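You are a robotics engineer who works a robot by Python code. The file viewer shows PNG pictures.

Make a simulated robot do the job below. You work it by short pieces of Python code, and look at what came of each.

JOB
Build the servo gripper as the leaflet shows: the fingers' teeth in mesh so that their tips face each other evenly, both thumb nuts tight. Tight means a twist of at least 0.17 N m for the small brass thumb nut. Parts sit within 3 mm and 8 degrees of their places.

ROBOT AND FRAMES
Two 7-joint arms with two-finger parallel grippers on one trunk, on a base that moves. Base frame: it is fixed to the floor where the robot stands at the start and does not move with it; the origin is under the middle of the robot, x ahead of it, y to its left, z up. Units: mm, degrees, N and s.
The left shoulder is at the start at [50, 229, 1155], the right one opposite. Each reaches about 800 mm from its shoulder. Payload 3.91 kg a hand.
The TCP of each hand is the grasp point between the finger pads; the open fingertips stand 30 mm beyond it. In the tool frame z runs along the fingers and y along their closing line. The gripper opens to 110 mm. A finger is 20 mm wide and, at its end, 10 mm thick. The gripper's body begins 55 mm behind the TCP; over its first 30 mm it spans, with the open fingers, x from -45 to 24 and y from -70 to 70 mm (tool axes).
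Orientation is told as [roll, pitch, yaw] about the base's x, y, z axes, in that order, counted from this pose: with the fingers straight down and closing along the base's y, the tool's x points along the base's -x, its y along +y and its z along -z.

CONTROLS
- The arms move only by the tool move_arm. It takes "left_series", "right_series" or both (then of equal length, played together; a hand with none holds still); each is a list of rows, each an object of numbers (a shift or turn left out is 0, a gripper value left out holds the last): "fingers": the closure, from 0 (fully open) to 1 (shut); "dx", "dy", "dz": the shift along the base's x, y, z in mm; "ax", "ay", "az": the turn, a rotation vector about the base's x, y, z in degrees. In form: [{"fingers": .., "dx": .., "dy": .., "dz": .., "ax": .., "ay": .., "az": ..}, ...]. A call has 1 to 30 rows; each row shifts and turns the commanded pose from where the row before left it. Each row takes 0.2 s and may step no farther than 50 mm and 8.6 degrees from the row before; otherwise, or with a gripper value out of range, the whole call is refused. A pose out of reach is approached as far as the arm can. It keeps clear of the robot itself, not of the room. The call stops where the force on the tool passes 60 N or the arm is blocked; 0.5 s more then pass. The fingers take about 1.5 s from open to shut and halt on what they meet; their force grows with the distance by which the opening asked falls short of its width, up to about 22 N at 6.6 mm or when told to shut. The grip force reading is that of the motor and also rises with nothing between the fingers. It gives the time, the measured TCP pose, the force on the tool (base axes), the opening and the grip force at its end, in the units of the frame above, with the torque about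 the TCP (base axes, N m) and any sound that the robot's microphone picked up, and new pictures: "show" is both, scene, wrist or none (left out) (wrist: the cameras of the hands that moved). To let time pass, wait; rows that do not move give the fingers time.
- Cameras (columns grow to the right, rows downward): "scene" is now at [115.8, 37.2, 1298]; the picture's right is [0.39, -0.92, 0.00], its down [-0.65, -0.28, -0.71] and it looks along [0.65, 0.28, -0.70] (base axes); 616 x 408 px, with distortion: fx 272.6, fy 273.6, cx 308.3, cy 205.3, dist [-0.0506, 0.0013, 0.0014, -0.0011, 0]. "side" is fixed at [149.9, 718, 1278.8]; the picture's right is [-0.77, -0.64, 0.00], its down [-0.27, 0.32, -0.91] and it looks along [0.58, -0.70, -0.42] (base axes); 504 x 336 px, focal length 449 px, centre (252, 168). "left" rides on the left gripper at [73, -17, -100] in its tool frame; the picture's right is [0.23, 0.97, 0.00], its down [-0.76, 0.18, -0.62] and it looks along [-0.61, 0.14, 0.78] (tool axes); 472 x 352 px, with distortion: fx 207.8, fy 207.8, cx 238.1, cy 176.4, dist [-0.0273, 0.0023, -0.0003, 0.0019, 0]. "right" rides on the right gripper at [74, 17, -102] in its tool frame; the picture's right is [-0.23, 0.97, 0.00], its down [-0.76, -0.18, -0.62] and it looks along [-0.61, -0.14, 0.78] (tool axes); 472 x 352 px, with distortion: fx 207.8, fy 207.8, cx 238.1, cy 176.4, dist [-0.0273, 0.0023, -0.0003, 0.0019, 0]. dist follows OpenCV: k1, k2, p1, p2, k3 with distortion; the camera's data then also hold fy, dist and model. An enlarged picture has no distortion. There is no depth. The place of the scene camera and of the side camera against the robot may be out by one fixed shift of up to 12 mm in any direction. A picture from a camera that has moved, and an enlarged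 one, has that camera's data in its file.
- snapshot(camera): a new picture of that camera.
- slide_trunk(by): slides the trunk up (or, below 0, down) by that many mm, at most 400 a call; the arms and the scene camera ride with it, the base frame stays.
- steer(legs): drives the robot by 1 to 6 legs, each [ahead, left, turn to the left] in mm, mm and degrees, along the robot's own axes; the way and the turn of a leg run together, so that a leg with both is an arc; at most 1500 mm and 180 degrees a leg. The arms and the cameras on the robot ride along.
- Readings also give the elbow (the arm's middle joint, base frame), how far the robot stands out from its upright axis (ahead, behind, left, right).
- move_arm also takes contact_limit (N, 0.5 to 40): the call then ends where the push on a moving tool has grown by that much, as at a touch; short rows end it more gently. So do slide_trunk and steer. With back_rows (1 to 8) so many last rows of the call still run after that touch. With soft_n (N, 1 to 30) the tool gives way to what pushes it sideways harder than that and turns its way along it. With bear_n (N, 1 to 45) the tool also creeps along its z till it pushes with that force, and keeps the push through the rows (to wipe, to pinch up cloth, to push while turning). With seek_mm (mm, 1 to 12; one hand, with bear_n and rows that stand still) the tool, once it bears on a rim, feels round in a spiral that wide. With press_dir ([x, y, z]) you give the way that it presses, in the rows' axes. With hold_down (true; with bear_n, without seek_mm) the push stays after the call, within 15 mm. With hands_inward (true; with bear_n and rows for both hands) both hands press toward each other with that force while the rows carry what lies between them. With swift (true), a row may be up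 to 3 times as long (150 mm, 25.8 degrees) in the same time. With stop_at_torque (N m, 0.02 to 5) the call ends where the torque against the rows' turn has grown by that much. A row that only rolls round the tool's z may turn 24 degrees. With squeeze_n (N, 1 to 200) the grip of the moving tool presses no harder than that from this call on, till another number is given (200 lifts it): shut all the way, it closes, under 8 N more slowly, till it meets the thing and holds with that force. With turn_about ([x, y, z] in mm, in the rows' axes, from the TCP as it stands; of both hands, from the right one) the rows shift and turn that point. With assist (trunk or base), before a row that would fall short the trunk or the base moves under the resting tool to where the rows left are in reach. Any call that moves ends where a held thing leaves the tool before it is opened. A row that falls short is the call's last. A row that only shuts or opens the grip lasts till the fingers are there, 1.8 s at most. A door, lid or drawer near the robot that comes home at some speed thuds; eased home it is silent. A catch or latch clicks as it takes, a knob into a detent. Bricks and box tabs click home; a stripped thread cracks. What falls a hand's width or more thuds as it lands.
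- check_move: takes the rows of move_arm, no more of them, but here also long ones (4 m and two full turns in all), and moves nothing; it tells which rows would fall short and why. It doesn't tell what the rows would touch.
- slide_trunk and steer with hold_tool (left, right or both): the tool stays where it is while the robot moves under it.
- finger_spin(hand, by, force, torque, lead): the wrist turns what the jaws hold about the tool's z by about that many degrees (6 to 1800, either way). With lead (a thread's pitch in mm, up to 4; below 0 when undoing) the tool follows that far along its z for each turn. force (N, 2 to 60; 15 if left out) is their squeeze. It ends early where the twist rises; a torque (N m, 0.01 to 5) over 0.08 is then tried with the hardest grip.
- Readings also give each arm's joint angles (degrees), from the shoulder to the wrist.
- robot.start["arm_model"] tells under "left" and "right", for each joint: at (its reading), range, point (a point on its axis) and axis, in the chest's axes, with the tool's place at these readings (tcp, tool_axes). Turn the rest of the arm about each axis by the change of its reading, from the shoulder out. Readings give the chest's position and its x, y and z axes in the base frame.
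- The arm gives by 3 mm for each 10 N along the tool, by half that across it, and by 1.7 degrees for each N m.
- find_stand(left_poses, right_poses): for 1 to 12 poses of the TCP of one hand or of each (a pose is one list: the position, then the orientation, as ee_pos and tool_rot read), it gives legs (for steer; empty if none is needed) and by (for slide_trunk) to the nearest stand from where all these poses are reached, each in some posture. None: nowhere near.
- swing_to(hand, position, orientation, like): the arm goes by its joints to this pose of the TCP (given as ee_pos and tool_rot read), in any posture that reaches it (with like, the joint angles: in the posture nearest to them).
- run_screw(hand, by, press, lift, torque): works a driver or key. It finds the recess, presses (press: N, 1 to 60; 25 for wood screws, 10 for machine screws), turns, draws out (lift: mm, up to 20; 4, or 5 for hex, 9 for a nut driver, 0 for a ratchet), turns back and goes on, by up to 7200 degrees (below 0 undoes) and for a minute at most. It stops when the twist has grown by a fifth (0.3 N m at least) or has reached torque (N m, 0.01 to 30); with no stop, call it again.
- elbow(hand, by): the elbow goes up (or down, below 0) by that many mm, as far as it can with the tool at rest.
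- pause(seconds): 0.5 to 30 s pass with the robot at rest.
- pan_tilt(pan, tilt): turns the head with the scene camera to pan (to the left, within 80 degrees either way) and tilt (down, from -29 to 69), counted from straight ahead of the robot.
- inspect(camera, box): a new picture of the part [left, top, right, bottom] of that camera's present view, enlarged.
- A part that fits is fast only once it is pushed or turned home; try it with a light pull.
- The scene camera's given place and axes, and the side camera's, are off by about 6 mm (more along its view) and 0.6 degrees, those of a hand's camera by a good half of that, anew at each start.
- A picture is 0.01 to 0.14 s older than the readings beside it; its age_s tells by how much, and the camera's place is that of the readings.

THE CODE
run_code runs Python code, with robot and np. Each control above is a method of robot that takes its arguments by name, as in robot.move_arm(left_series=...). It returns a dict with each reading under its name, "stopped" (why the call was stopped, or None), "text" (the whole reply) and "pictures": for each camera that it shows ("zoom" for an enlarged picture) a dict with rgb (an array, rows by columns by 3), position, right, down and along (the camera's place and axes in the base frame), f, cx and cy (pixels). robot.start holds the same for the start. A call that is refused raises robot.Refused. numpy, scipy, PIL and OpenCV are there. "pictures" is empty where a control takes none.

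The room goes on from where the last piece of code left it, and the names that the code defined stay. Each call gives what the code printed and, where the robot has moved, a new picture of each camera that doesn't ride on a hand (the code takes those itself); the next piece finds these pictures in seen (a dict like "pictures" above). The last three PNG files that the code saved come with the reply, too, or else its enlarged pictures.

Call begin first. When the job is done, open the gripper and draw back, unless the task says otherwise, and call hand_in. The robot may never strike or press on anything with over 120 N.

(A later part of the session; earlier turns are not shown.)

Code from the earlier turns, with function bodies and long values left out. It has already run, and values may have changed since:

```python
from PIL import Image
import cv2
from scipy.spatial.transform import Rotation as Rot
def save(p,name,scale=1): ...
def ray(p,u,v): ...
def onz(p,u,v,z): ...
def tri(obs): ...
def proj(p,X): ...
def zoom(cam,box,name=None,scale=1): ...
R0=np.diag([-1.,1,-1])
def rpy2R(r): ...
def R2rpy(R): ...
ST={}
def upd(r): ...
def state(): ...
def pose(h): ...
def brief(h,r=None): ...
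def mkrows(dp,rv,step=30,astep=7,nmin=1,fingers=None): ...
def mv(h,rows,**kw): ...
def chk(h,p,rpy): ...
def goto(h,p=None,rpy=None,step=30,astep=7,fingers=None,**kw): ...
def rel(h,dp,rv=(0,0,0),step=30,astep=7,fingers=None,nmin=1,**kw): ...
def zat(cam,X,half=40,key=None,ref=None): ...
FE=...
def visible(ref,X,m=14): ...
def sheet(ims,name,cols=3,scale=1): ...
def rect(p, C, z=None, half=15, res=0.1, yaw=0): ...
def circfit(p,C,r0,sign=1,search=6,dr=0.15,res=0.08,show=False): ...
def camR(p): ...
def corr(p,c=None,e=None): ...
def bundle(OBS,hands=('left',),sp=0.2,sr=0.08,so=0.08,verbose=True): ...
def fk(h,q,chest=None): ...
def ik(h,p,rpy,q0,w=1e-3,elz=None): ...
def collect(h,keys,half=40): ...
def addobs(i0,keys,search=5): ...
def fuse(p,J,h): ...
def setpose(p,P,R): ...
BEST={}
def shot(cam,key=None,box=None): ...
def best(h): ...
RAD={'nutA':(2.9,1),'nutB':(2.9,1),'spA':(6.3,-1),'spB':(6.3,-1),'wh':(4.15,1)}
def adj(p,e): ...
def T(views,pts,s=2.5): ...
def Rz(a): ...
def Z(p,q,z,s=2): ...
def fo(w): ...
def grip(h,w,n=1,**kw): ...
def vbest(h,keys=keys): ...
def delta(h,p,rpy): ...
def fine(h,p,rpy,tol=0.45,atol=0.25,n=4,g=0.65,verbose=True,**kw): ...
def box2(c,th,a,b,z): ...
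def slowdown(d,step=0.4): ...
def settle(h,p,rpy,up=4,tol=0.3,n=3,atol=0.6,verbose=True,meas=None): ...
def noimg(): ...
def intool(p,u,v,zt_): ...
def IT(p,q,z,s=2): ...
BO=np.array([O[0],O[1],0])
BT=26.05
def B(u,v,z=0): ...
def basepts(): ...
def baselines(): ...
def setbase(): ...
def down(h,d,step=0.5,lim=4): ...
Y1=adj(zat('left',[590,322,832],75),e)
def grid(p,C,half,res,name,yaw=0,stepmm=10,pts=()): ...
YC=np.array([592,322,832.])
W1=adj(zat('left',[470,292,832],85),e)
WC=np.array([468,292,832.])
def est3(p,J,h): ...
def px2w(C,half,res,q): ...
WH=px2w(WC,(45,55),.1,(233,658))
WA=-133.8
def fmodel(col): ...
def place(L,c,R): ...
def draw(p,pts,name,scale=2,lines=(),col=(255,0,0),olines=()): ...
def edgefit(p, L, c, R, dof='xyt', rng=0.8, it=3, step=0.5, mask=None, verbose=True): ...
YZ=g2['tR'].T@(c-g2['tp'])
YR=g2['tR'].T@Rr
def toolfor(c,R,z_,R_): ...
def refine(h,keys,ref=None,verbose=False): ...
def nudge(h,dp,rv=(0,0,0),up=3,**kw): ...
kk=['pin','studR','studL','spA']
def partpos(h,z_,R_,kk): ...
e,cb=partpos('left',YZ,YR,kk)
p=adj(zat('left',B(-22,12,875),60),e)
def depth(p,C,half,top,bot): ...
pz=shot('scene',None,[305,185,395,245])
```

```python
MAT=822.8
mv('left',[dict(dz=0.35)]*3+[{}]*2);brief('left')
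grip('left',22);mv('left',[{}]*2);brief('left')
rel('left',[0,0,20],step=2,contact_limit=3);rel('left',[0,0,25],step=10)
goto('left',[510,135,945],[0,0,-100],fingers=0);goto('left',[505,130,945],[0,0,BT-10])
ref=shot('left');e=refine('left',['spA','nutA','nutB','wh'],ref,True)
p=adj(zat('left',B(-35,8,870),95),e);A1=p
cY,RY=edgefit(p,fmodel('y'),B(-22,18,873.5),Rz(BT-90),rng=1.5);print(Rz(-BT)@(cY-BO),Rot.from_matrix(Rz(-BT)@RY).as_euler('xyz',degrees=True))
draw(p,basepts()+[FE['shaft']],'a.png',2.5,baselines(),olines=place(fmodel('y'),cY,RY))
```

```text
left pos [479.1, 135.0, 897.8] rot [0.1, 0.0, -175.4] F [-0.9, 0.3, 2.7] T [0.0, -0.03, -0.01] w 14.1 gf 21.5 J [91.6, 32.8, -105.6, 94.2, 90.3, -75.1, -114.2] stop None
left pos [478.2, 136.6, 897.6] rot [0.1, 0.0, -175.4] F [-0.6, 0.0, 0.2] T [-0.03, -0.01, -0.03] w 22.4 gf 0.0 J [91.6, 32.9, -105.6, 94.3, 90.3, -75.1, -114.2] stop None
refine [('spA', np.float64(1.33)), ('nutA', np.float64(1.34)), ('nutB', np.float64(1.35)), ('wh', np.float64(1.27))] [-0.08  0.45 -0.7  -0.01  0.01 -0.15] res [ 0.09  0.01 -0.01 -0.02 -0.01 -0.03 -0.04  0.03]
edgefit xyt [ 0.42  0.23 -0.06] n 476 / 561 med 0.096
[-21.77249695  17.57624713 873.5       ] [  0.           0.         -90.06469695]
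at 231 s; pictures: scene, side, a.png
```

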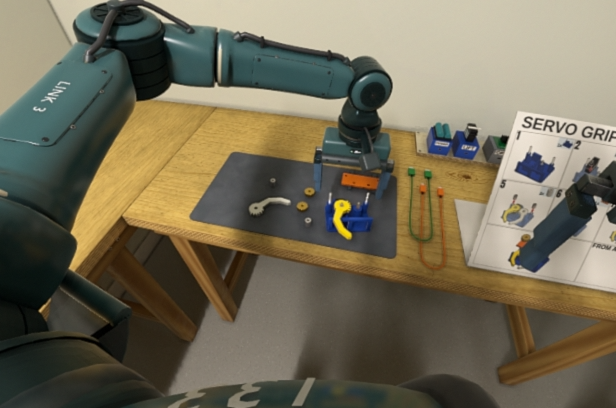

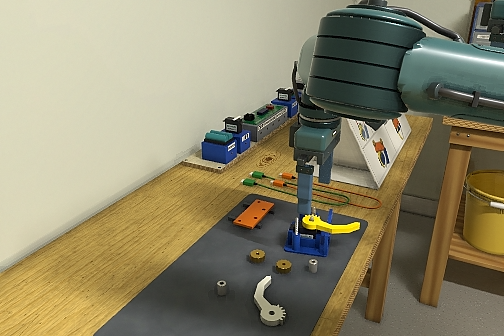

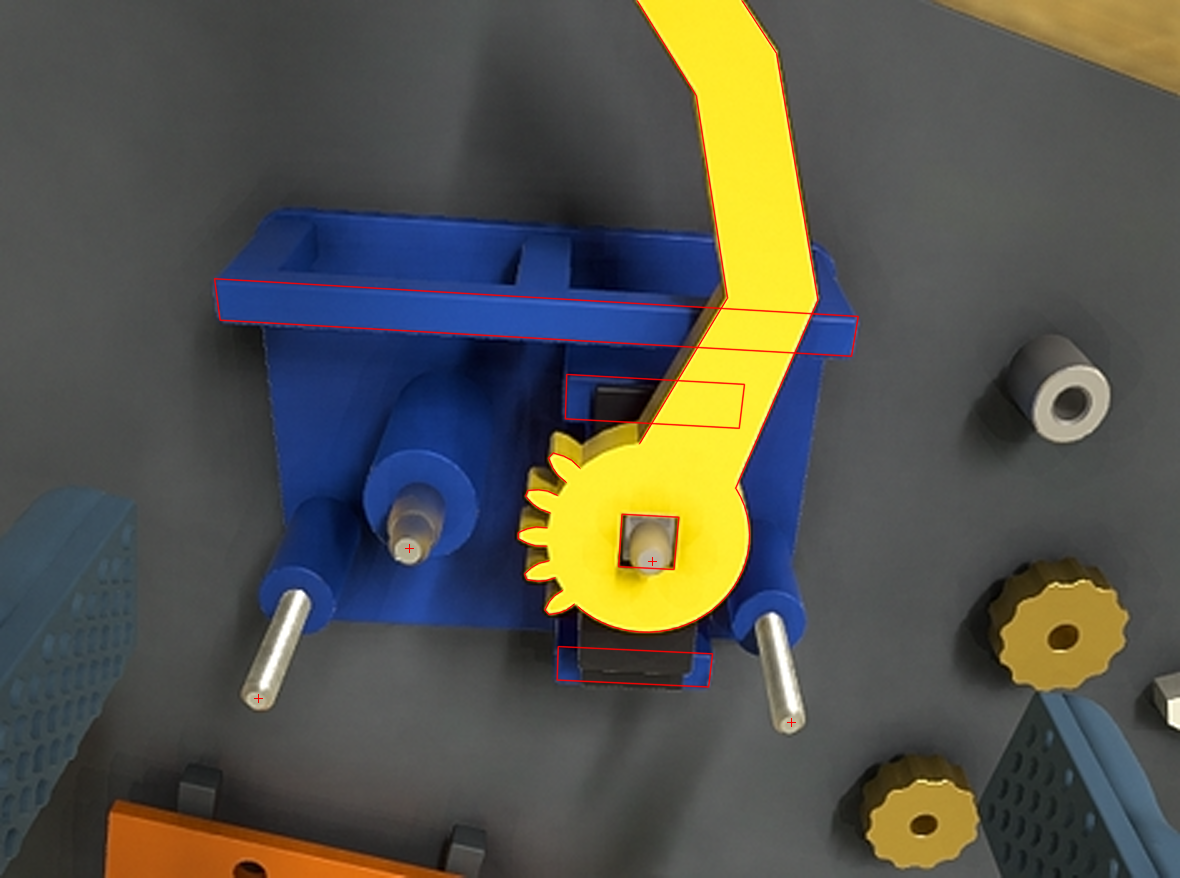

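```python
psi=WA+111.5;gw=WH+Rz(psi)@[25,0,0];print(WH,gw,psi)
goto('left',[gw[0],gw[1],945],[0,0,psi],fingers=fo(30));goto('left',[gw[0],gw[1],885],[0,0,psi],step=10)
settle('left',[gw[0],gw[1],880],[0,0,psi],n=1);brief('left')
p=zat('left',WH+Rz(psi)@[12,0,0],80)
cW,RW=edgefit(p,fmodel('w'),WH,Rz(WA),rng=1.5)
draw(p,[],'a.png',2,olines=place(fmodel('w'),cW,RW))
```

```text
[447.15 323.65 832.  ] [470.28024296 314.16359601 832.        ] -22.30000000000001
  err [-1.05  0.78 -3.49] [ 0.19 -0.18  0.06]
  err [ 1.   -0.23 -1.99] [ 0.16 -0.19  0.1 ]
left pos [468.9, 315.0, 882.5] rot [-0.2, 0.1, -22.4] F [-0.6, 0.9, -0.6] T [0.02, 0.03, 0.0] w 30.3 gf 0.1 J [91.1, 57.3, -107.7, 96.1, 89.0, -73.3, 16.4] stop None
edgefit xyt [ 0.12 -0.21  0.37] n 413 / 528 med 0.065
at 238 s; pictures: scene, side, a.png
```

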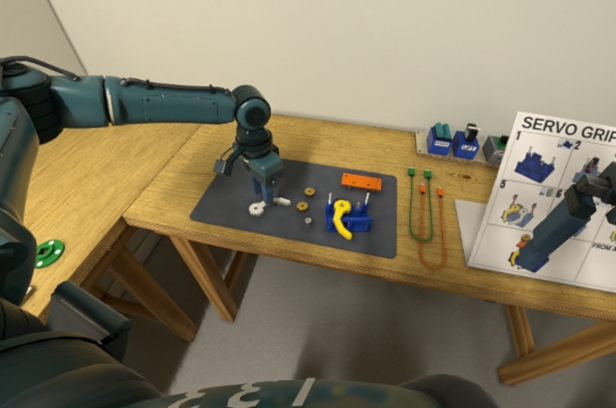

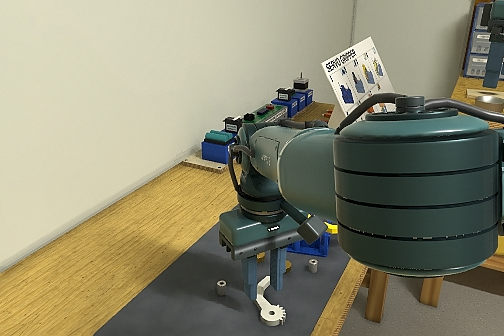

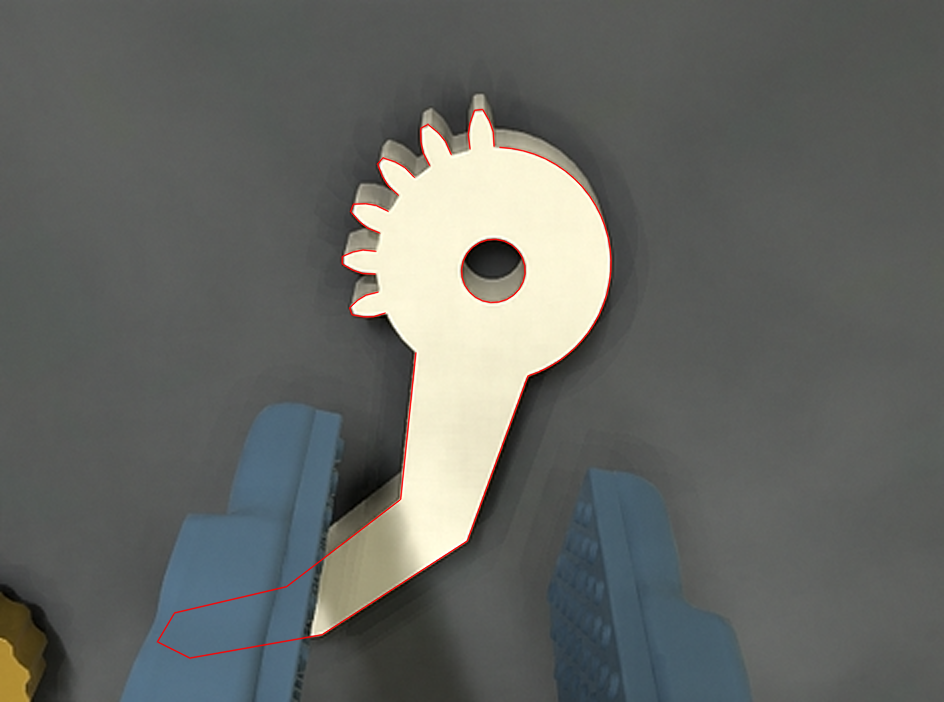

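```python
down('left',22,1.5,4)
settle('left',[gw[0],gw[1],855.3],[0,0,psi],n=2,tol=0.5);brief('left')
mv('left',[dict(fingers=fo(w)) for w in (25,21,18,15,12)]+[dict(fingers=1.0)]+[{}]*3);brief('left')
g1=zat('left',WH+Rz(psi)@[8,0,0],70);WZ=(g1['tR'].T@(WH-g1['tp']));WR_=g1['tR'].T@Rz(WA);print(WZ)
rel('left',[0,0,10],step=2);rel('left',[0,0,30],step=10);state();brief('left')
P,R=pose('left');g2=zat('left',P+R@(WZ-[8,0,0]),70)
c,Rr=edgefit(g2,fmodel('w'),g2['tp']+g2['tR']@WZ,g2['tR']@WR_,mask=lambda S:np.linalg.norm(S,axis=1)<21)
WZ=g2['tR'].T@(c-g2['tp']);WR_=g2['tR'].T@Rr;print(WZ)
sheet([draw(g,[],None,1.4,olines=place(fmodel('w'),g['tp']+g['tR']@WZ,g['tR']@WR_)) for g in (g1,g2)],'a.png',2)
```

```text
z [469.5, 315.1, 859.4] F [-0.5, -0.6, 0.3] None []
  err [ 0.75 -1.   -3.82] [ 0.17 -0.17  0.13]
  err [-0.01  0.64 -1.36] [ 0.17 -0.16  0.1 ]
  err [0.21 0.15 0.24] [ 0.14 -0.16  0.07]
left pos [469.8, 313.9, 854.9] rot [-0.2, 0.1, -22.4] F [0.0, -0.2, 0.2] T [0.01, 0.01, -0.02] w 30.3 gf 0.2 J [87.8, 56.1, -108.0, 94.2, 87.4, -70.3, 16.3] stop None
left pos [469.7, 314.4, 855.0] rot [0.2, 0.5, -22.4] F [0.2, 1.1, 2.6] T [0.0, 0.04, 0.02] w 14.5 gf 21.8 J [87.8, 55.8, -108.1, 94.1, 87.2, -70.7, 16.5] stop None
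[24.60164799  0.16936119 22.99717389]
left pos [471.0, 314.3, 894.8] rot [0.2, 0.5, -22.4] F [0.0, 0.4, 0.1] T [0.01, 0.02, 0.01] w 14.5 gf 22.0 J [91.5, 57.5, -105.7, 96.5, 89.1, -76.0, 16.6] stop None
edgefit xyt [ 0.56 -0.32  0.19] n 225 / 238 med 0.05
[25.10137329 -0.23148989 23.00041709]
at 254 s; pictures: scene, side, a.png
```

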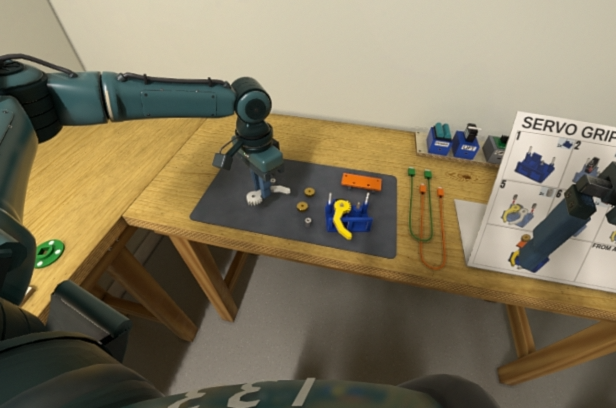

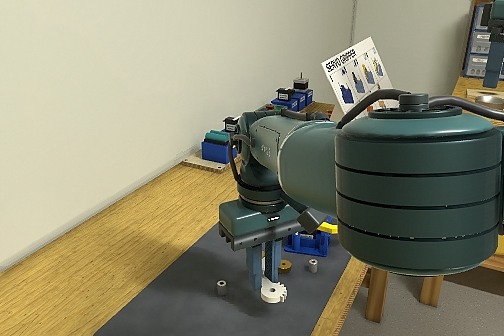

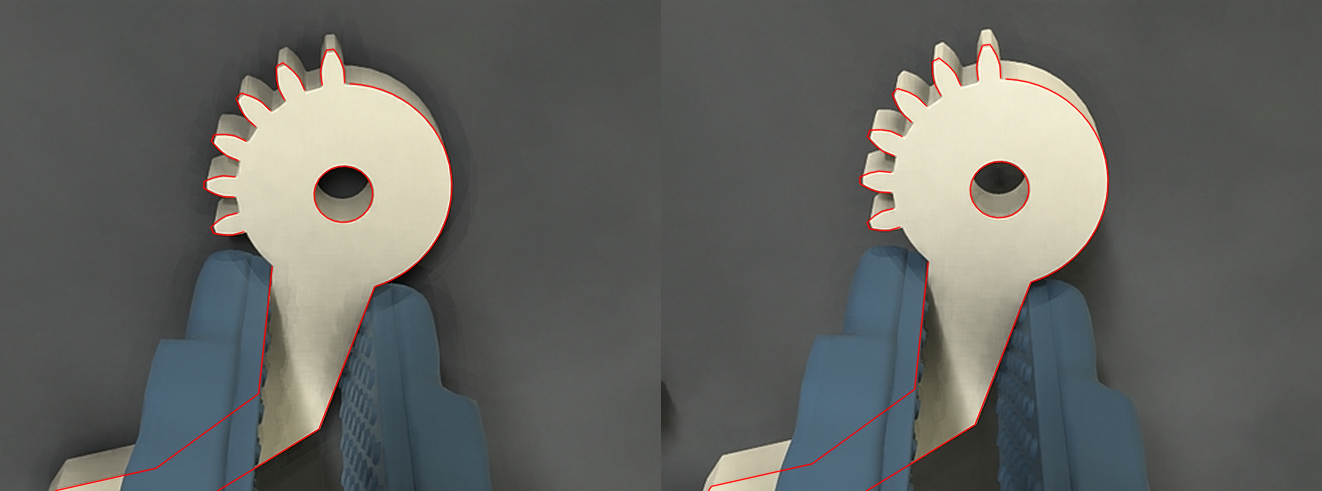

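```python
P,R=pose('left');g3=zat('left',P+R@(WZ-[25,0,0]),100)
c,Rr=edgefit(g3,fmodel('w'),g3['tp']+g3['tR']@WZ,g3['tR']@WR_,dof='xyrpt',rng=1.2,mask=lambda S:(np.linalg.norm(S,axis=1)<21)|(np.linalg.norm(S,axis=1)>70))
print(Rot.from_matrix(g3['tR'].T@Rr@R0).as_euler('xyz',degrees=True))
tp_,rp_=toolfor(B(-22.1,-18,892),Rz(BT+90),WZ,WR_);print(tp_,rp_)
goto('left',[480,290,945],None);print(chk('left',[tp_[0],tp_[1],945],rp_))
goto('left',[tp_[0],tp_[1],945],rp_);goto('left',tp_+[0,0,5],rp_,step=5,contact_limit=4)
kk=['studR','studL','shaft','nutB','nutA']
FE['shaft']=B(-21.8,17.8,880.6)
settle('left',tp_,rp_,meas=lambda:vbest('left',kk),n=4,tol=0.25);brief('left')
e,cb=partpos('left',WZ,WR_,kk)
p=adj(zat('left',B(-18,0,880),85),e);draw(p,basepts()+[FE['shaft']],'a.png',2.5,olines=place(fmodel('w'),p['tp']+p['tR']@WZ,p['tR']@WR_)+place(fmodel('y'),cY,RY))
```

```text
edgefit xyrpt [-0.01 -0.02 -0.07 -0.47 -0.18] n 273 / 303 med 0.069
[ -0.45128075  -0.43337444 111.39141234]
[502.3346689   87.18569799 914.7825783 ] [   0.15542742    0.49650864 -132.7390817 ]
every row is in reach
  err [-0.57 -0.45 -4.55] [ 0.1  -0.42 -0.01]
  err [-0.36  0.18 -0.19] [ 0.05 -0.42  0.04]
  err [0.42 0.57 0.63] [ 0.11 -0.37  0.02]
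  err [-0.64 -0.77  1.51] [ 0.12 -0.43  0.02]
  err [ 0.02  0.64 -0.82] [ 0.1  -0.43 -0.02]
left pos [502.7, 86.4, 916.8] rot [-0.1, 0.1, -132.8] F [0.2, 0.3, 0.5] T [-0.02, 0.02, 0.0] w 14.5 gf 22.0 J [90.6, 23.7, -99.7, 85.1, 91.3, -80.7, -71.5] stop None
refine [('studR', np.float64(1.01)), ('studL', np.float64(1.36)), ('shaft', np.float64(1.21))] [-0.11  0.65 -0.73  0.   -0.01  0.02] res [-0.01  0.02 -0.15  0.09  0.17 -0.31]
part in base frame [-22.58 -18.51 892.67] rpy [ 0.43 -0.1  90.02]
at 275 s; pictures: scene, side, a.png
```

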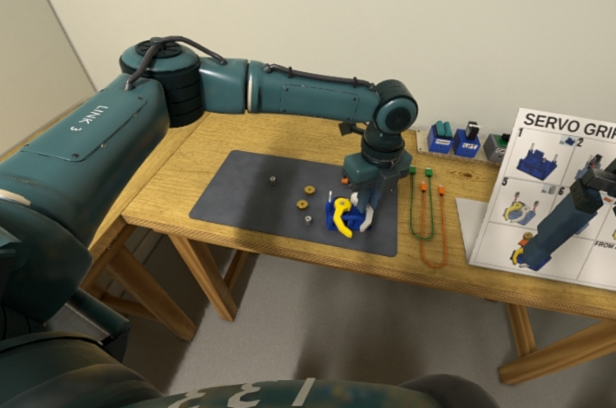

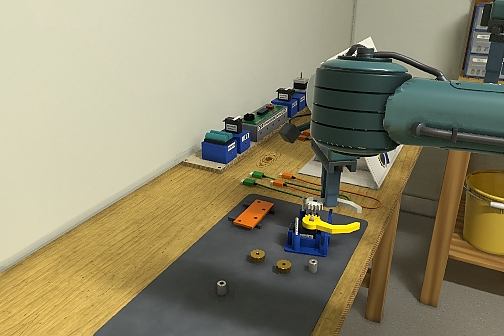

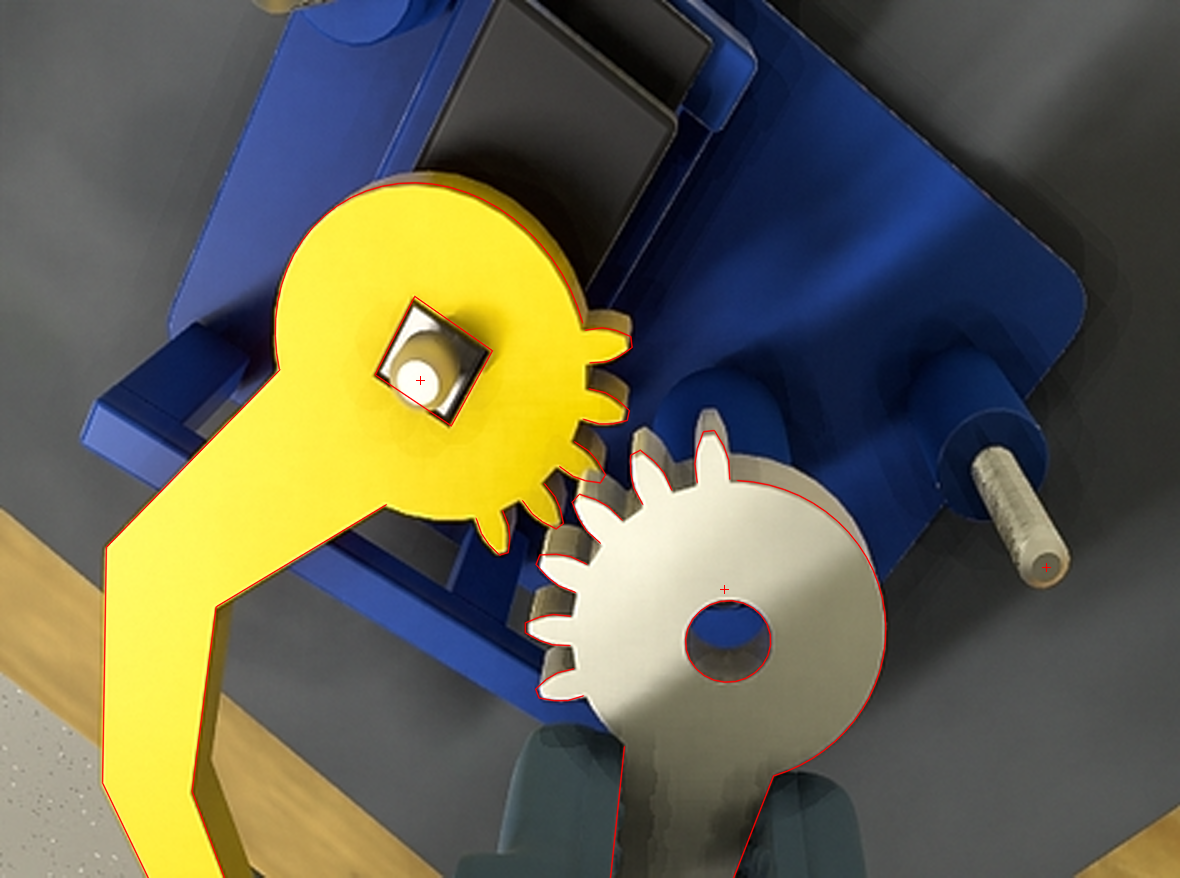

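```python
mv('left',mkrows(Rz(BT)@[0.3,0.3,0]+[0,0,-2],np.zeros(3),0.4))
down('left',6.3,0.4,3);mv('left',[{}]*3)
def meshcheck(name='a.png'):
    global cYn,RYn,cWn,RWn,pinn
    ref=shot('left');e=refine('left',['studR','studL'],ref,True)
    p=adj(zat('left',B(-22,0,878),62,ref=ref),e)
    cWn,RWn=edgefit(p,fmodel('w'),p['tp']+p['tR']@WZ,p['tR']@WR_,mask=lambda S:np.linalg.norm(S,axis=1)<21)
    cYn,RYn=edgefit(p,fmodel('y'),cY,RY,mask=lambda S:(np.linalg.norm(S,axis=1)<45)&~((S[:,0]>13)&(abs(S[:,1])<9)))
    z=adj(zat('left',FE['pin'],40,ref=ref),e);pinn,r,sc,im=circfit(z,FE['pin'],1.95,0,search=1.2,dr=0.05,res=0.05)
    for n,c,R in(('W',cWn,RWn),('Y',cYn,RYn)): print(n,(Rz(-BT)@(c-BO)).round(2),Rot.from_matrix(Rz(-BT)@R).as_euler('xyz',degrees=True).round(2))
    print('pin',(Rz(-BT)@(pinn-BO)).round(2),round(sc,2))
    draw(p,[pinn],name,2.5,olines=place(fmodel('w'),cWn,RWn)+place(fmodel('y'),cYn,RYn))
meshcheck()
```

```text
z [502.2, 87.7, 909.0] F [0.3, 0.1, -0.2] None []
refine [('studR', np.float64(1.09)), ('studL', np.float64(1.37))] [-0.2   0.18 -0.75  0.    0.01  0.04] res [ 0.01 -0.07 -0.02  0.05]
edgefit xyt [-0.07  0.02  0.06] n 222 / 238 med 0.084
edgefit xyt [-0.12 -0.36  0.16] n 270 / 318 med 0.05
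W [-22.49 -17.52 885.08] [ 0.39 -0.1  90.09]
Y [-22.13  17.7  873.5 ] [  0.     0.   -89.91]
pin [-22.03 -17.97 880.6 ] 1.0
at 281 s; pictures: scene, side, a.png
```

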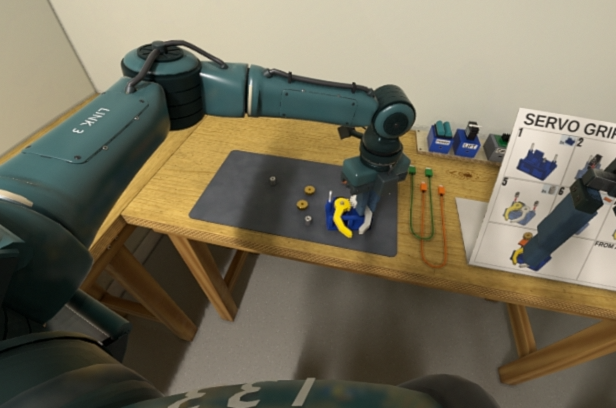

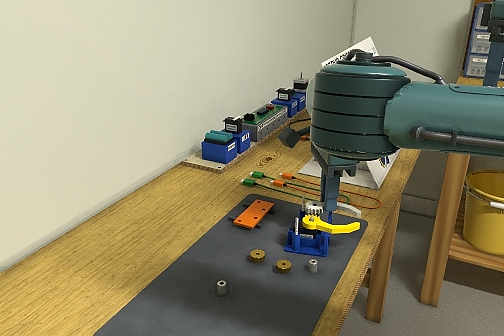

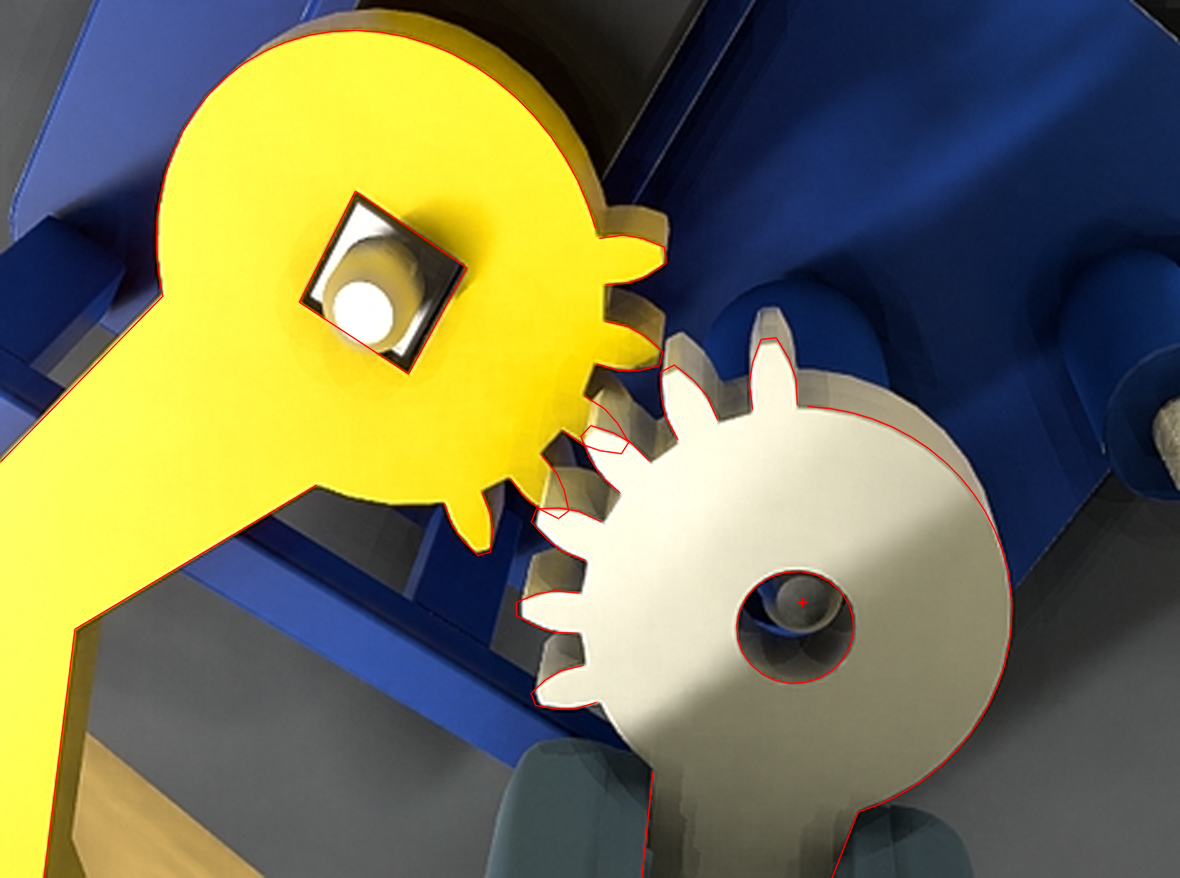

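```python
for i in range(4):
    d=(pinn-cWn)*[1,1,0]
    if np.linalg.norm(d)<0.22: break
    mv('left',mkrows(d*0.7+[0,0,-0.3 if cWn[2]>884.2 else 0],np.zeros(3),0.15)+[{}]*3)
    meshcheck()
```

```text
refine [('studR', np.float64(1.11)), ('studL', np.float64(1.37))] [ 0.14  0.6  -0.23  0.01  0.    0.05] res [ 0.03 -0.07 -0.04  0.05]
edgefit xyt [-0.03  0.02  0.04] n 222 / 238 med 0.086
edgefit xyt [-0.13 -0.39  0.14] n 271 / 318 med 0.046
W [-21.45 -17.45 883.88] [ 0.42 -0.09 90.05]
Y [-22.16  17.71 873.5 ] [  0.     0.   -89.92]
pin [-22.08 -17.98 880.6 ] 0.84
refine [('studR', np.float64(1.1)), ('studL', np.float64(1.38))] [ 0.04  0.29 -0.81  0.    0.01  0.05] res [ 0.02 -0.09 -0.02  0.06]
edgefit xyt [-0.05 -0.    0.1 ] n 220 / 238 med 0.085
edgefit xyt [-0.13 -0.39  0.15] n 274 / 318 med 0.045
W [-22.45 -17.5  884.68] [ 0.41 -0.1  90.13]
Y [-22.16  17.71 873.5 ] [  0.     0.   -89.91]
pin [-22.06 -17.97 880.6 ] 1.01
refine [('studR', np.float64(1.09)), ('studL', np.float64(1.38))] [-0.29  0.47 -0.07  0.01  0.01  0.07] res [ 0.04 -0.07 -0.05  0.06]
edgefit xyt [-0.04  0.01  0.08] n 222 / 238 med 0.088
edgefit xyt [-0.16 -0.34  0.12] n 271 / 318 med 0.051
W [-22.49 -17.49 883.41] [ 0.38 -0.08 90.1 ]
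Y [-22.11  17.73 873.5 ] [  0.     0.   -89.94]
pin [-21.99 -17.91 880.6 ] 0.96
refine [('studR', np.float64(1.13)), ('studL', np.float64(1.37))] [-0.19  0.44 -0.07  0.01  0.    0.05] res [ 0.03 -0.05 -0.04  0.04]
edgefit xyt [-0.05  0.01  0.13] n 227 / 238 med 0.089
edgefit xyt [-0.14 -0.36  0.17] n 276 / 318 med 0.046
W [-21.59 -18.57 883.33] [ 0.39 -0.07 90.16]
Y [-22.13  17.71 873.5 ] [  0.    0.  -89.9]
pin [-21.98 -17.91 880.6 ] 1.0
at 287 s; pictures: scene, side, a.png
```

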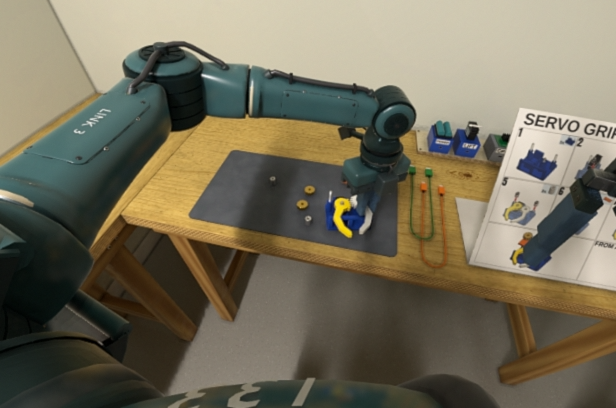

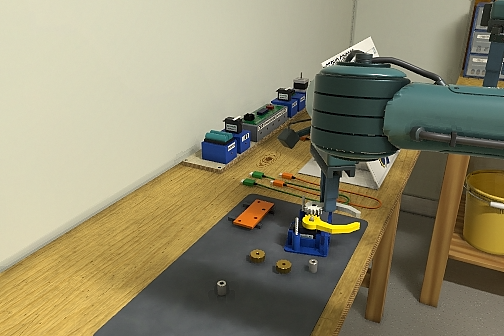

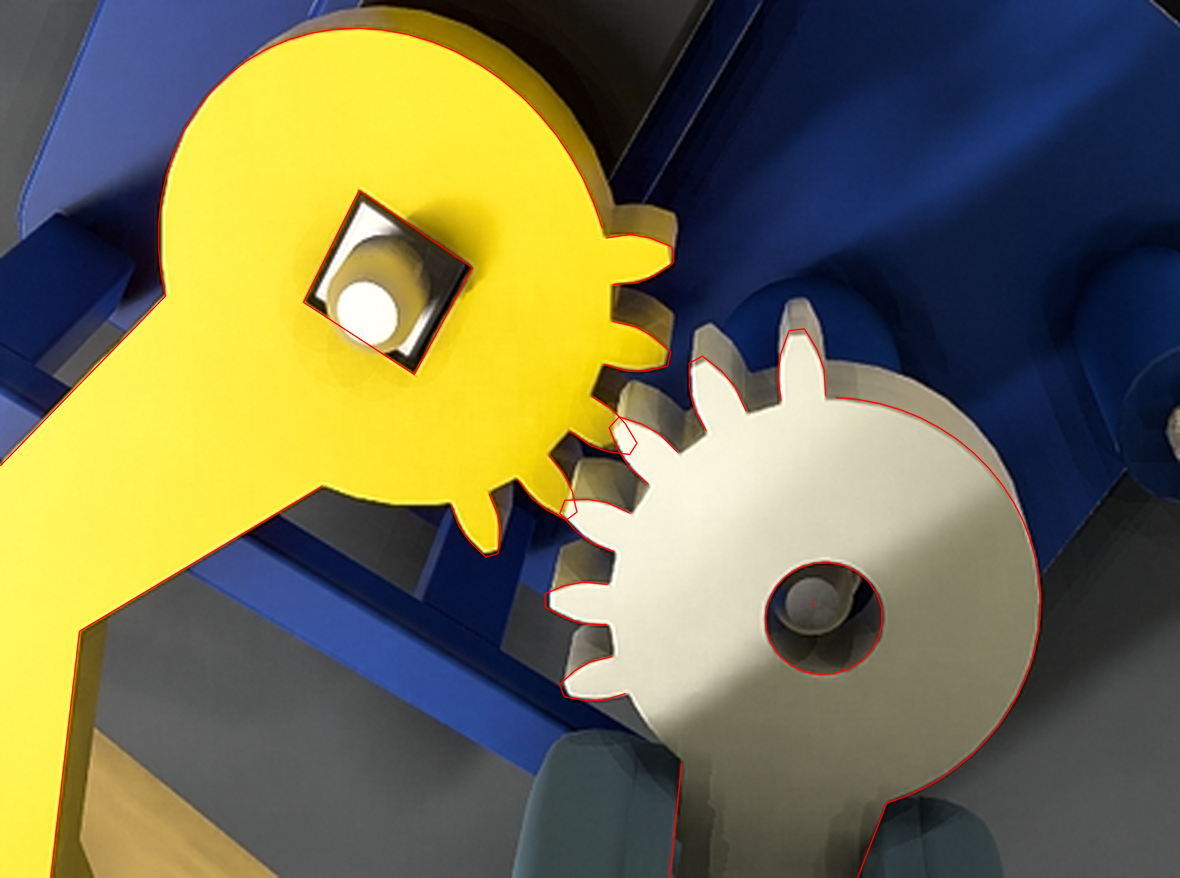

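```python
d=(pinn-cWn)*[1,1,0]
mv('left',mkrows(d*0.25,np.zeros(3),0.15)+[{}]*2)
r=down('left',11.5,0.3,3);state();print(ST['left_mean force'],ST['left_ft_torque'])
meshcheck()
```

```text
z [501.7, 87.0, 897.0] F [-0.2, -0.3, -0.4] None []
  z [502.7, 86.6, 897.1] F [-0.3, -0.9, 0.7] stopped in row 9 (left hand): the force on the tool changed by as much as was asked; the commanded pose now lies on the row's line, as far along as the tool got []
[0.15, -0.18, 0.63] [0.01, -0.01, 0.0]
refine [('studR', np.float64(1.16)), ('studL', np.float64(1.38))] [-0.09  0.78  0.11  0.01  0.    0.04] res [ 0.03 -0.04 -0.04  0.03]
edgefit xyt [-0.03 -0.01  0.06] n 204 / 238 med 0.087
edgefit xyt [-0.11 -0.38  0.14] n 271 / 318 med 0.045
W [-21.9  -17.76 874.02] [ 0.45 -0.11 90.11]
Y [-22.15  17.69 873.5 ] [  0.     0.   -89.93]
pin [-22.01 -17.96 880.6 ] 1.31
at 297 s; pictures: scene, side, a.png
```

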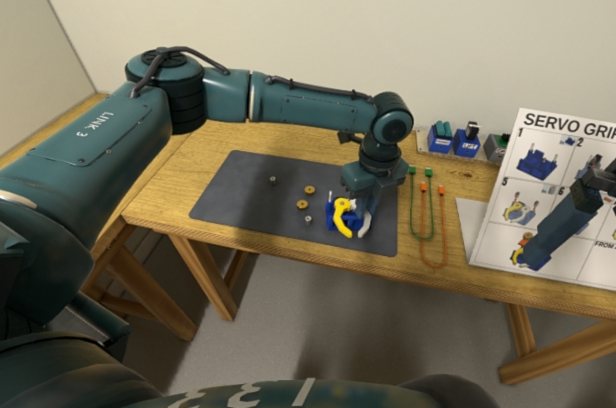

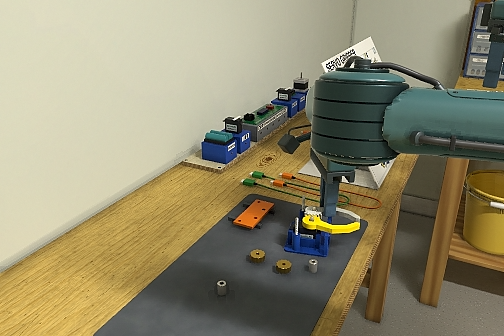

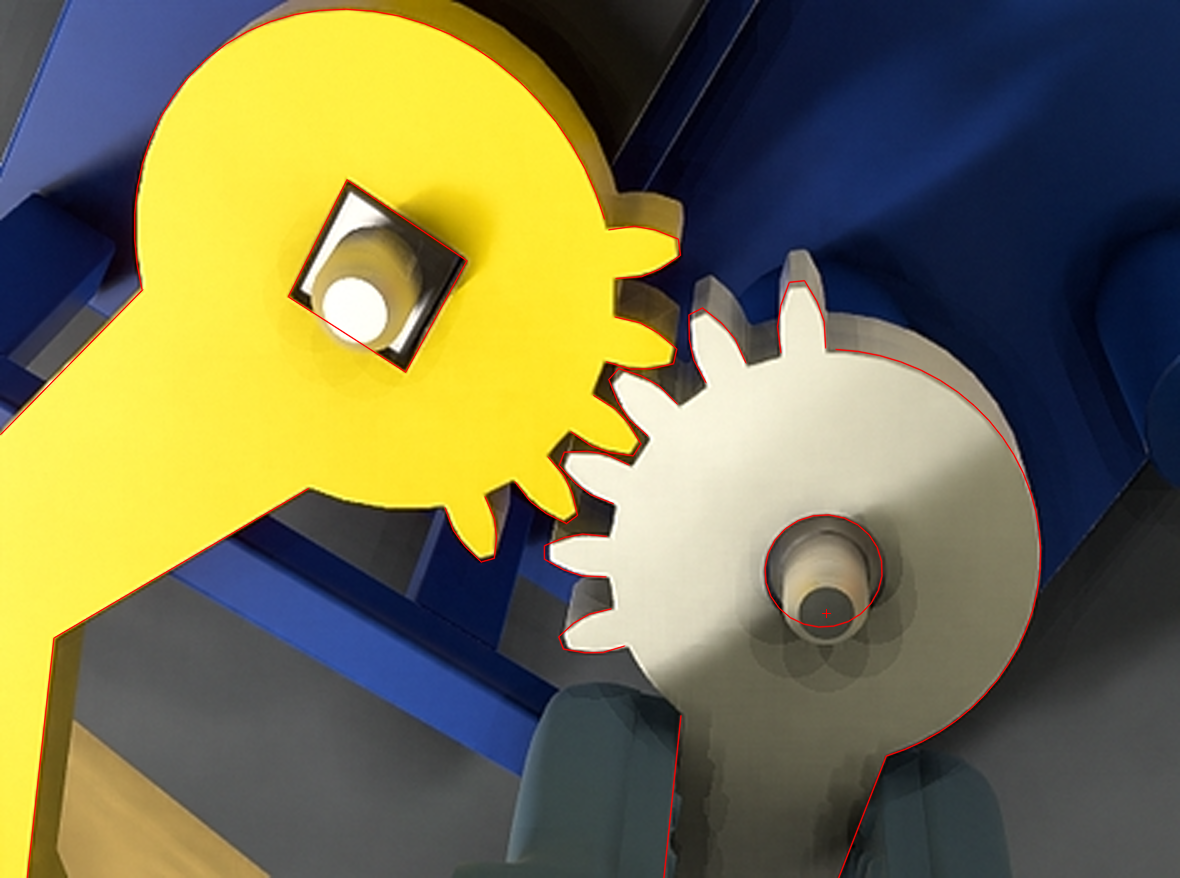

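```python
mv('left',[dict(dz=-0.35)]*2+[{}]*3);print(ST['left_ee_pos'],ST.get('left_mean force'))
grip('left',22);mv('left',[{}]*2);brief('left')
rel('left',[0,0,20],step=2,contact_limit=3);rel('left',[0,0,28],step=10)
goto('left',[490,110,945],[0,0,-100],fingers=0);goto('left',[475,115,950],[0,0,BT-10])
ref=shot('left');e=refine('left',['spA','nutA','nutB','studL','studR'],ref,True)
p=adj(zat('left',B(-45,0,873),110),e);A2=p
cY,RY=edgefit(p,fmodel('y'),B(-22,18,873.5),Rz(BT-90),rng=1.5);cW,RW=edgefit(p,fmodel('w'),B(-22,-18,873.5),Rz(BT+90),rng=1.5)
for n,c,R in(('W',cW,RW),('Y',cY,RY)): print(n,(Rz(-BT)@(c-BO)).round(2),Rot.from_matrix(Rz(-BT)@R).as_euler('xyz',degrees=True).round(2))
Image.fromarray(rect(p,B(-45,0,873.5),half=(70,60),res=0.17,yaw=BT)).save('a.png')
```

```text
[502.8, 86.7, 897.1] [0.14, 0.29, 2.18]
left pos [501.8, 87.4, 896.9] rot [0.0, 0.2, -132.8] F [-0.7, -0.4, 0.2] T [0.04, 0.0, -0.04] w 22.4 gf 0.0 J [88.5, 23.5, -100.3, 84.4, 89.5, -79.1, -71.7] stop None
refine [('studL', np.float64(0.94))] [ 1.16 -2.62  0.01 -0.01 -0.01 -0.01] res [-0.03  0.  ]
edgefit xyt [ 1.17 -0.9   2.15] n 505 / 561 med 0.122
edgefit xyt [-0.88 -0.4   2.15] n 479 / 528 med 0.122
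W [-21.6  -18.88 873.5 ] [ 0.    0.   92.15]
Y [-22.9   16.83 873.5 ] [  0.     0.   -87.85]
at 307 s; pictures: scene, side, a.png
```

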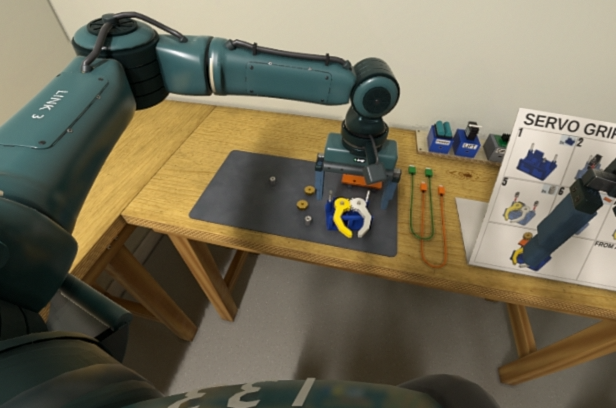

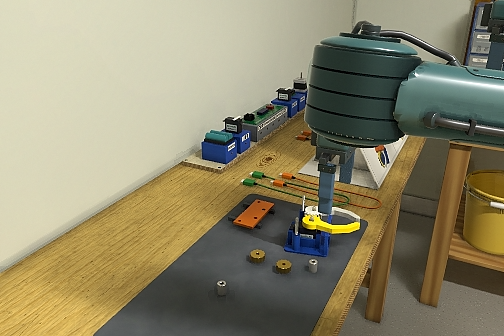

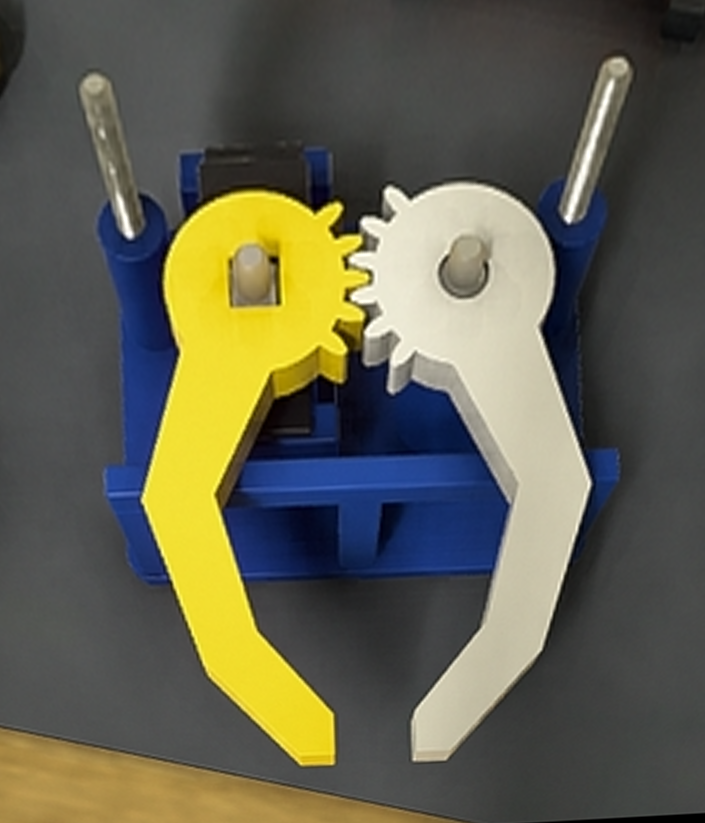

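```python
goto('left',[525,175,950],[0,0,BT-10]);state()
ref=shot('left');ims=[]
for k in ['spA','nutA','nutB','spB','studL','studR','pin','shaft']:
    if not visible(ref,FE[k]): print(k,'not visible');continue
    z=zat('left',FE[k],40,ref=ref);X,r,sc,im=circfit(z,FE[k],*RAD[k],search=5,dr=0.05,res=0.06);print(k,X.round(2),(X-FE[k]).round(2),round(sc,2));ims.append(cv2.resize(im,(250,250)))
sheet(ims,'b.png',4)
p=zat('left',B(-20,20,865),110);draw(p,basepts()+[FE['spA'],FE['nutA'],FE['nutB']],'a.png',2.5,baselines())
```

```text
spA [460.2  196.8  840.63] [-0.22  0.25  0.  ] 1.29
nutA [495.79 228.24 837.01] [-0.31  0.15  0.  ] 1.18
nutB [545.74 233.08 837.02] [-0.29  0.22  0.  ] 1.25
spB [536.7  329.97 840.7 ] [-0.2  0.1  0. ] 0.84
studL [513.25 168.81 888.6 ] [-0.08  0.21  0.  ] 0.94
studR [549.02  94.98 888.6 ] [-0.32  0.05  0.  ] 0.88
pin [519.17 106.11 880.6 ] [-0.21  0.22  0.  ] 0.8
shaft [500.29 134.36 880.6 ] [-3.64 -3.82  0.  ] 0.84
at 309 s; pictures: scene, side, b.png, a.png
```

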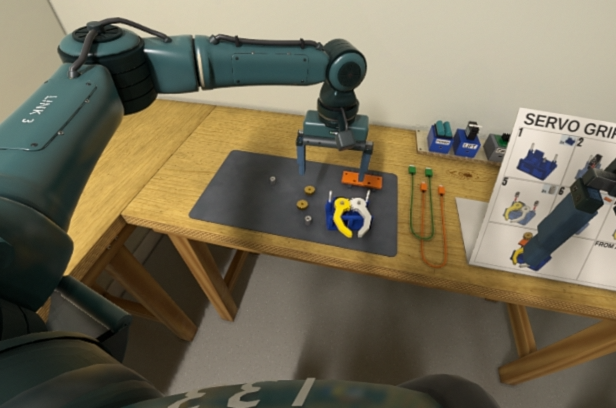

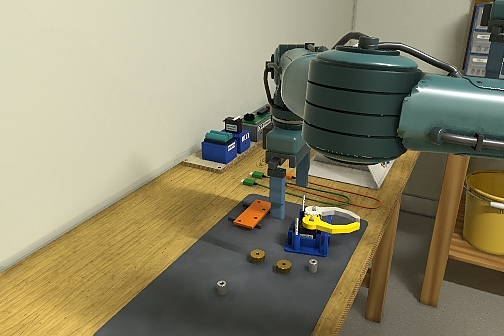

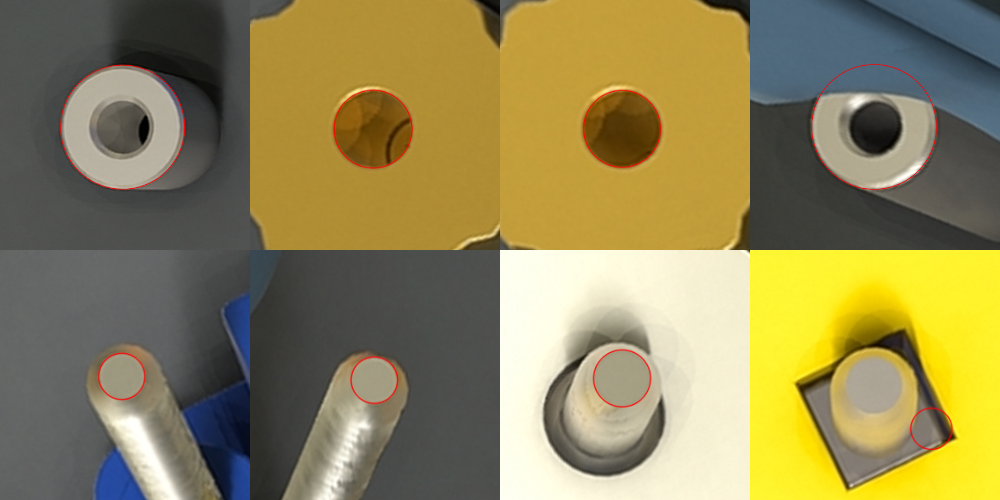

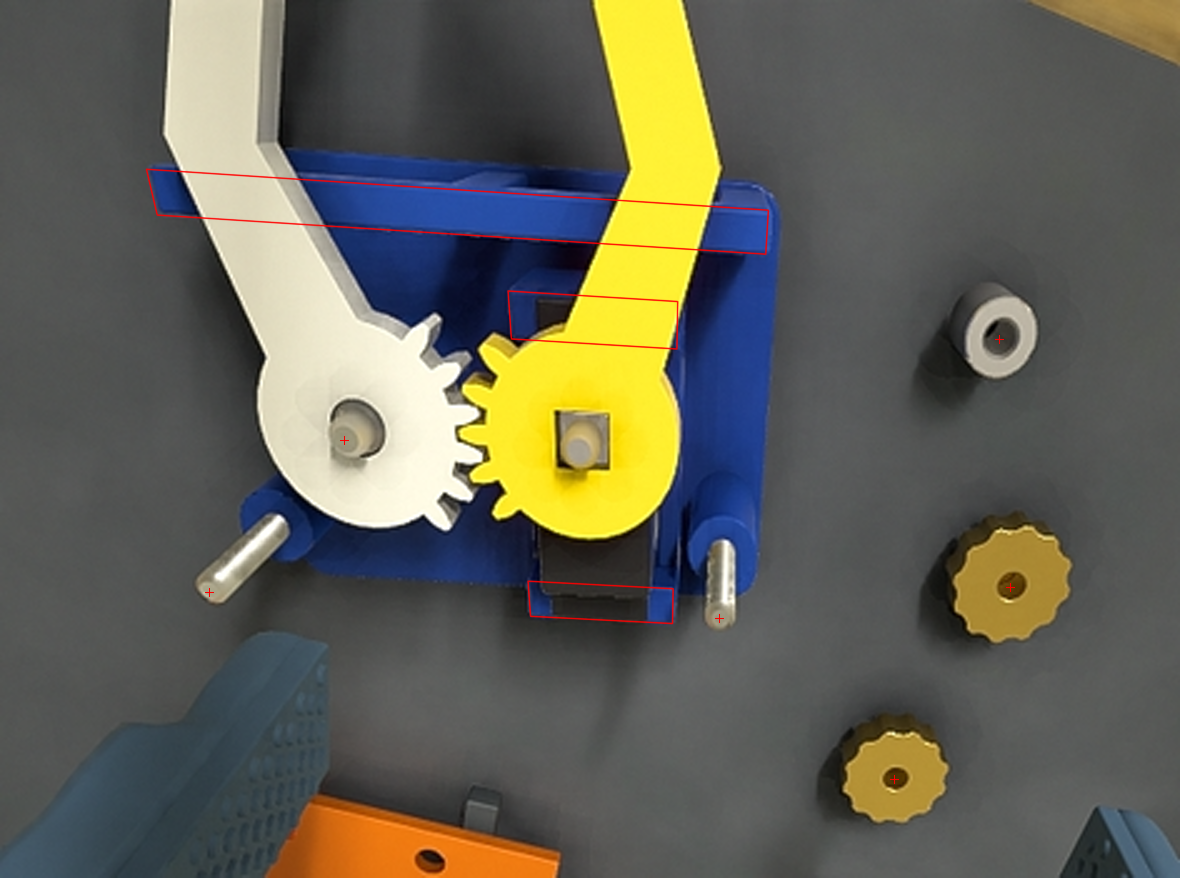

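```python
def goto(h,p=None,rpy=None,step=30,astep=7,fingers=None,**kw):
    dp,rv=delta(h,p,rpy)
    r=mv(h,mkrows(dp,rv,step,astep,fingers=fingers),**kw)
    if not r['stopped']: state()
    return r
def locate(k,search=4,h='left'):
    z=zat(h,FE[k],40);X,r,sc,im=circfit(z,FE[k],*RAD[k],search=search,dr=0.05);print('locate',k,X.round(2),(X-FE[k]).round(2),round(sc,2));return X,sc,im
def pick_round(k,psi,depth,w_open,w_part):
    X=FE[k]
    goto('left',[X[0],X[1],945],[0,0,psi],fingers=fo(w_open));goto('left',[X[0],X[1],X[2]+45],[0,0,psi],step=10)
    X2,sc,im=locate(k)
    if sc<1.0 or np.linalg.norm(X2-X)>1.5: Image.fromarray(im).save('a.png');raise Exception('not where expected')
    tz=X[2]-depth+30
    d=delta('left',[X[0],X[1],tz+3],None)[0];rel('left',d,step=2,contact_limit=4)
    settle('left',[X[0],X[1],tz],[0,0,psi],n=2,tol=0.5);brief('left')
    mv('left',[dict(fingers=fo(w)) for w in np.linspace(w_open-3,w_part-2,6)]+[dict(fingers=1.0)]+[{}]*3);brief('left')
    shot('left');P,R=BEST['left'];z0=(R.T@(X-P));print('in tool',z0.round(2))
    rel('left',[0,0,8],step=2);rel('left',[0,0,32],step=10);state();brief('left')
    return z0
def inhand(z0,r0,sg,name='a.png'):
    ref=shot('left');X=ref['tp']+ref['tR']@z0;z=zat('left',X,40,ref=ref)
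    X2,r,sc,im=circfit(z,X,r0,sg,search=2,dr=0.08,res=0.05);zt_=z['tR'].T@(X2-z['tp']);print('in hand',zt_.round(2),'r',round(r,2),round(sc,2))
    sheet([z['rgb'],cv2.resize(im,(352,352))],name,2,1.4);return zt_
z0=pick_round('spA',-108,8,26,12.5)
SZ=inhand(z0,3.3,1)
```

```text
locate spA [460.37 196.22 840.63] [-0.05 -0.33  0.  ] 1.08
  err [ 0.29 -0.91 -2.58] [-0.05 -0.05 -0.23]
  err [-0.45  0.53 -0.53] [-0.01 -0.07 -0.23]
  err [ 0.1   0.1  -1.08] [ 0.01 -0.1  -0.21]
left pos [460.0, 196.6, 862.6] rot [-0.2, 0.0, -107.8] F [0.2, -0.3, 0.3] T [-0.03, 0.04, -0.03] w 25.5 gf 0.0 J [87.2, 43.6, -104.0, 100.0, 85.1, -74.7, -50.6] stop None
left pos [460.0, 196.6, 862.6] rot [-0.1, 0.0, -108.1] F [0.3, 0.2, 0.5] T [0.03, -0.01, -0.03] w 11.9 gf 21.2 J [87.1, 43.6, -104.0, 100.0, 85.1, -74.7, -50.9] stop None
in tool [ 0.07  0.49 22.56]
left pos [459.8, 197.9, 902.8] rot [-0.1, 0.0, -108.1] F [-0.5, 0.6, 0.0] T [-0.04, -0.06, 0.02] w 11.9 gf 21.3 J [90.6, 44.9, -101.5, 101.9, 88.2, -79.1, -51.0] stop None
in hand [-0.45  0.16 22.57] r 2.99 0.66
at 331 s; pictures: scene, side, a.png
```

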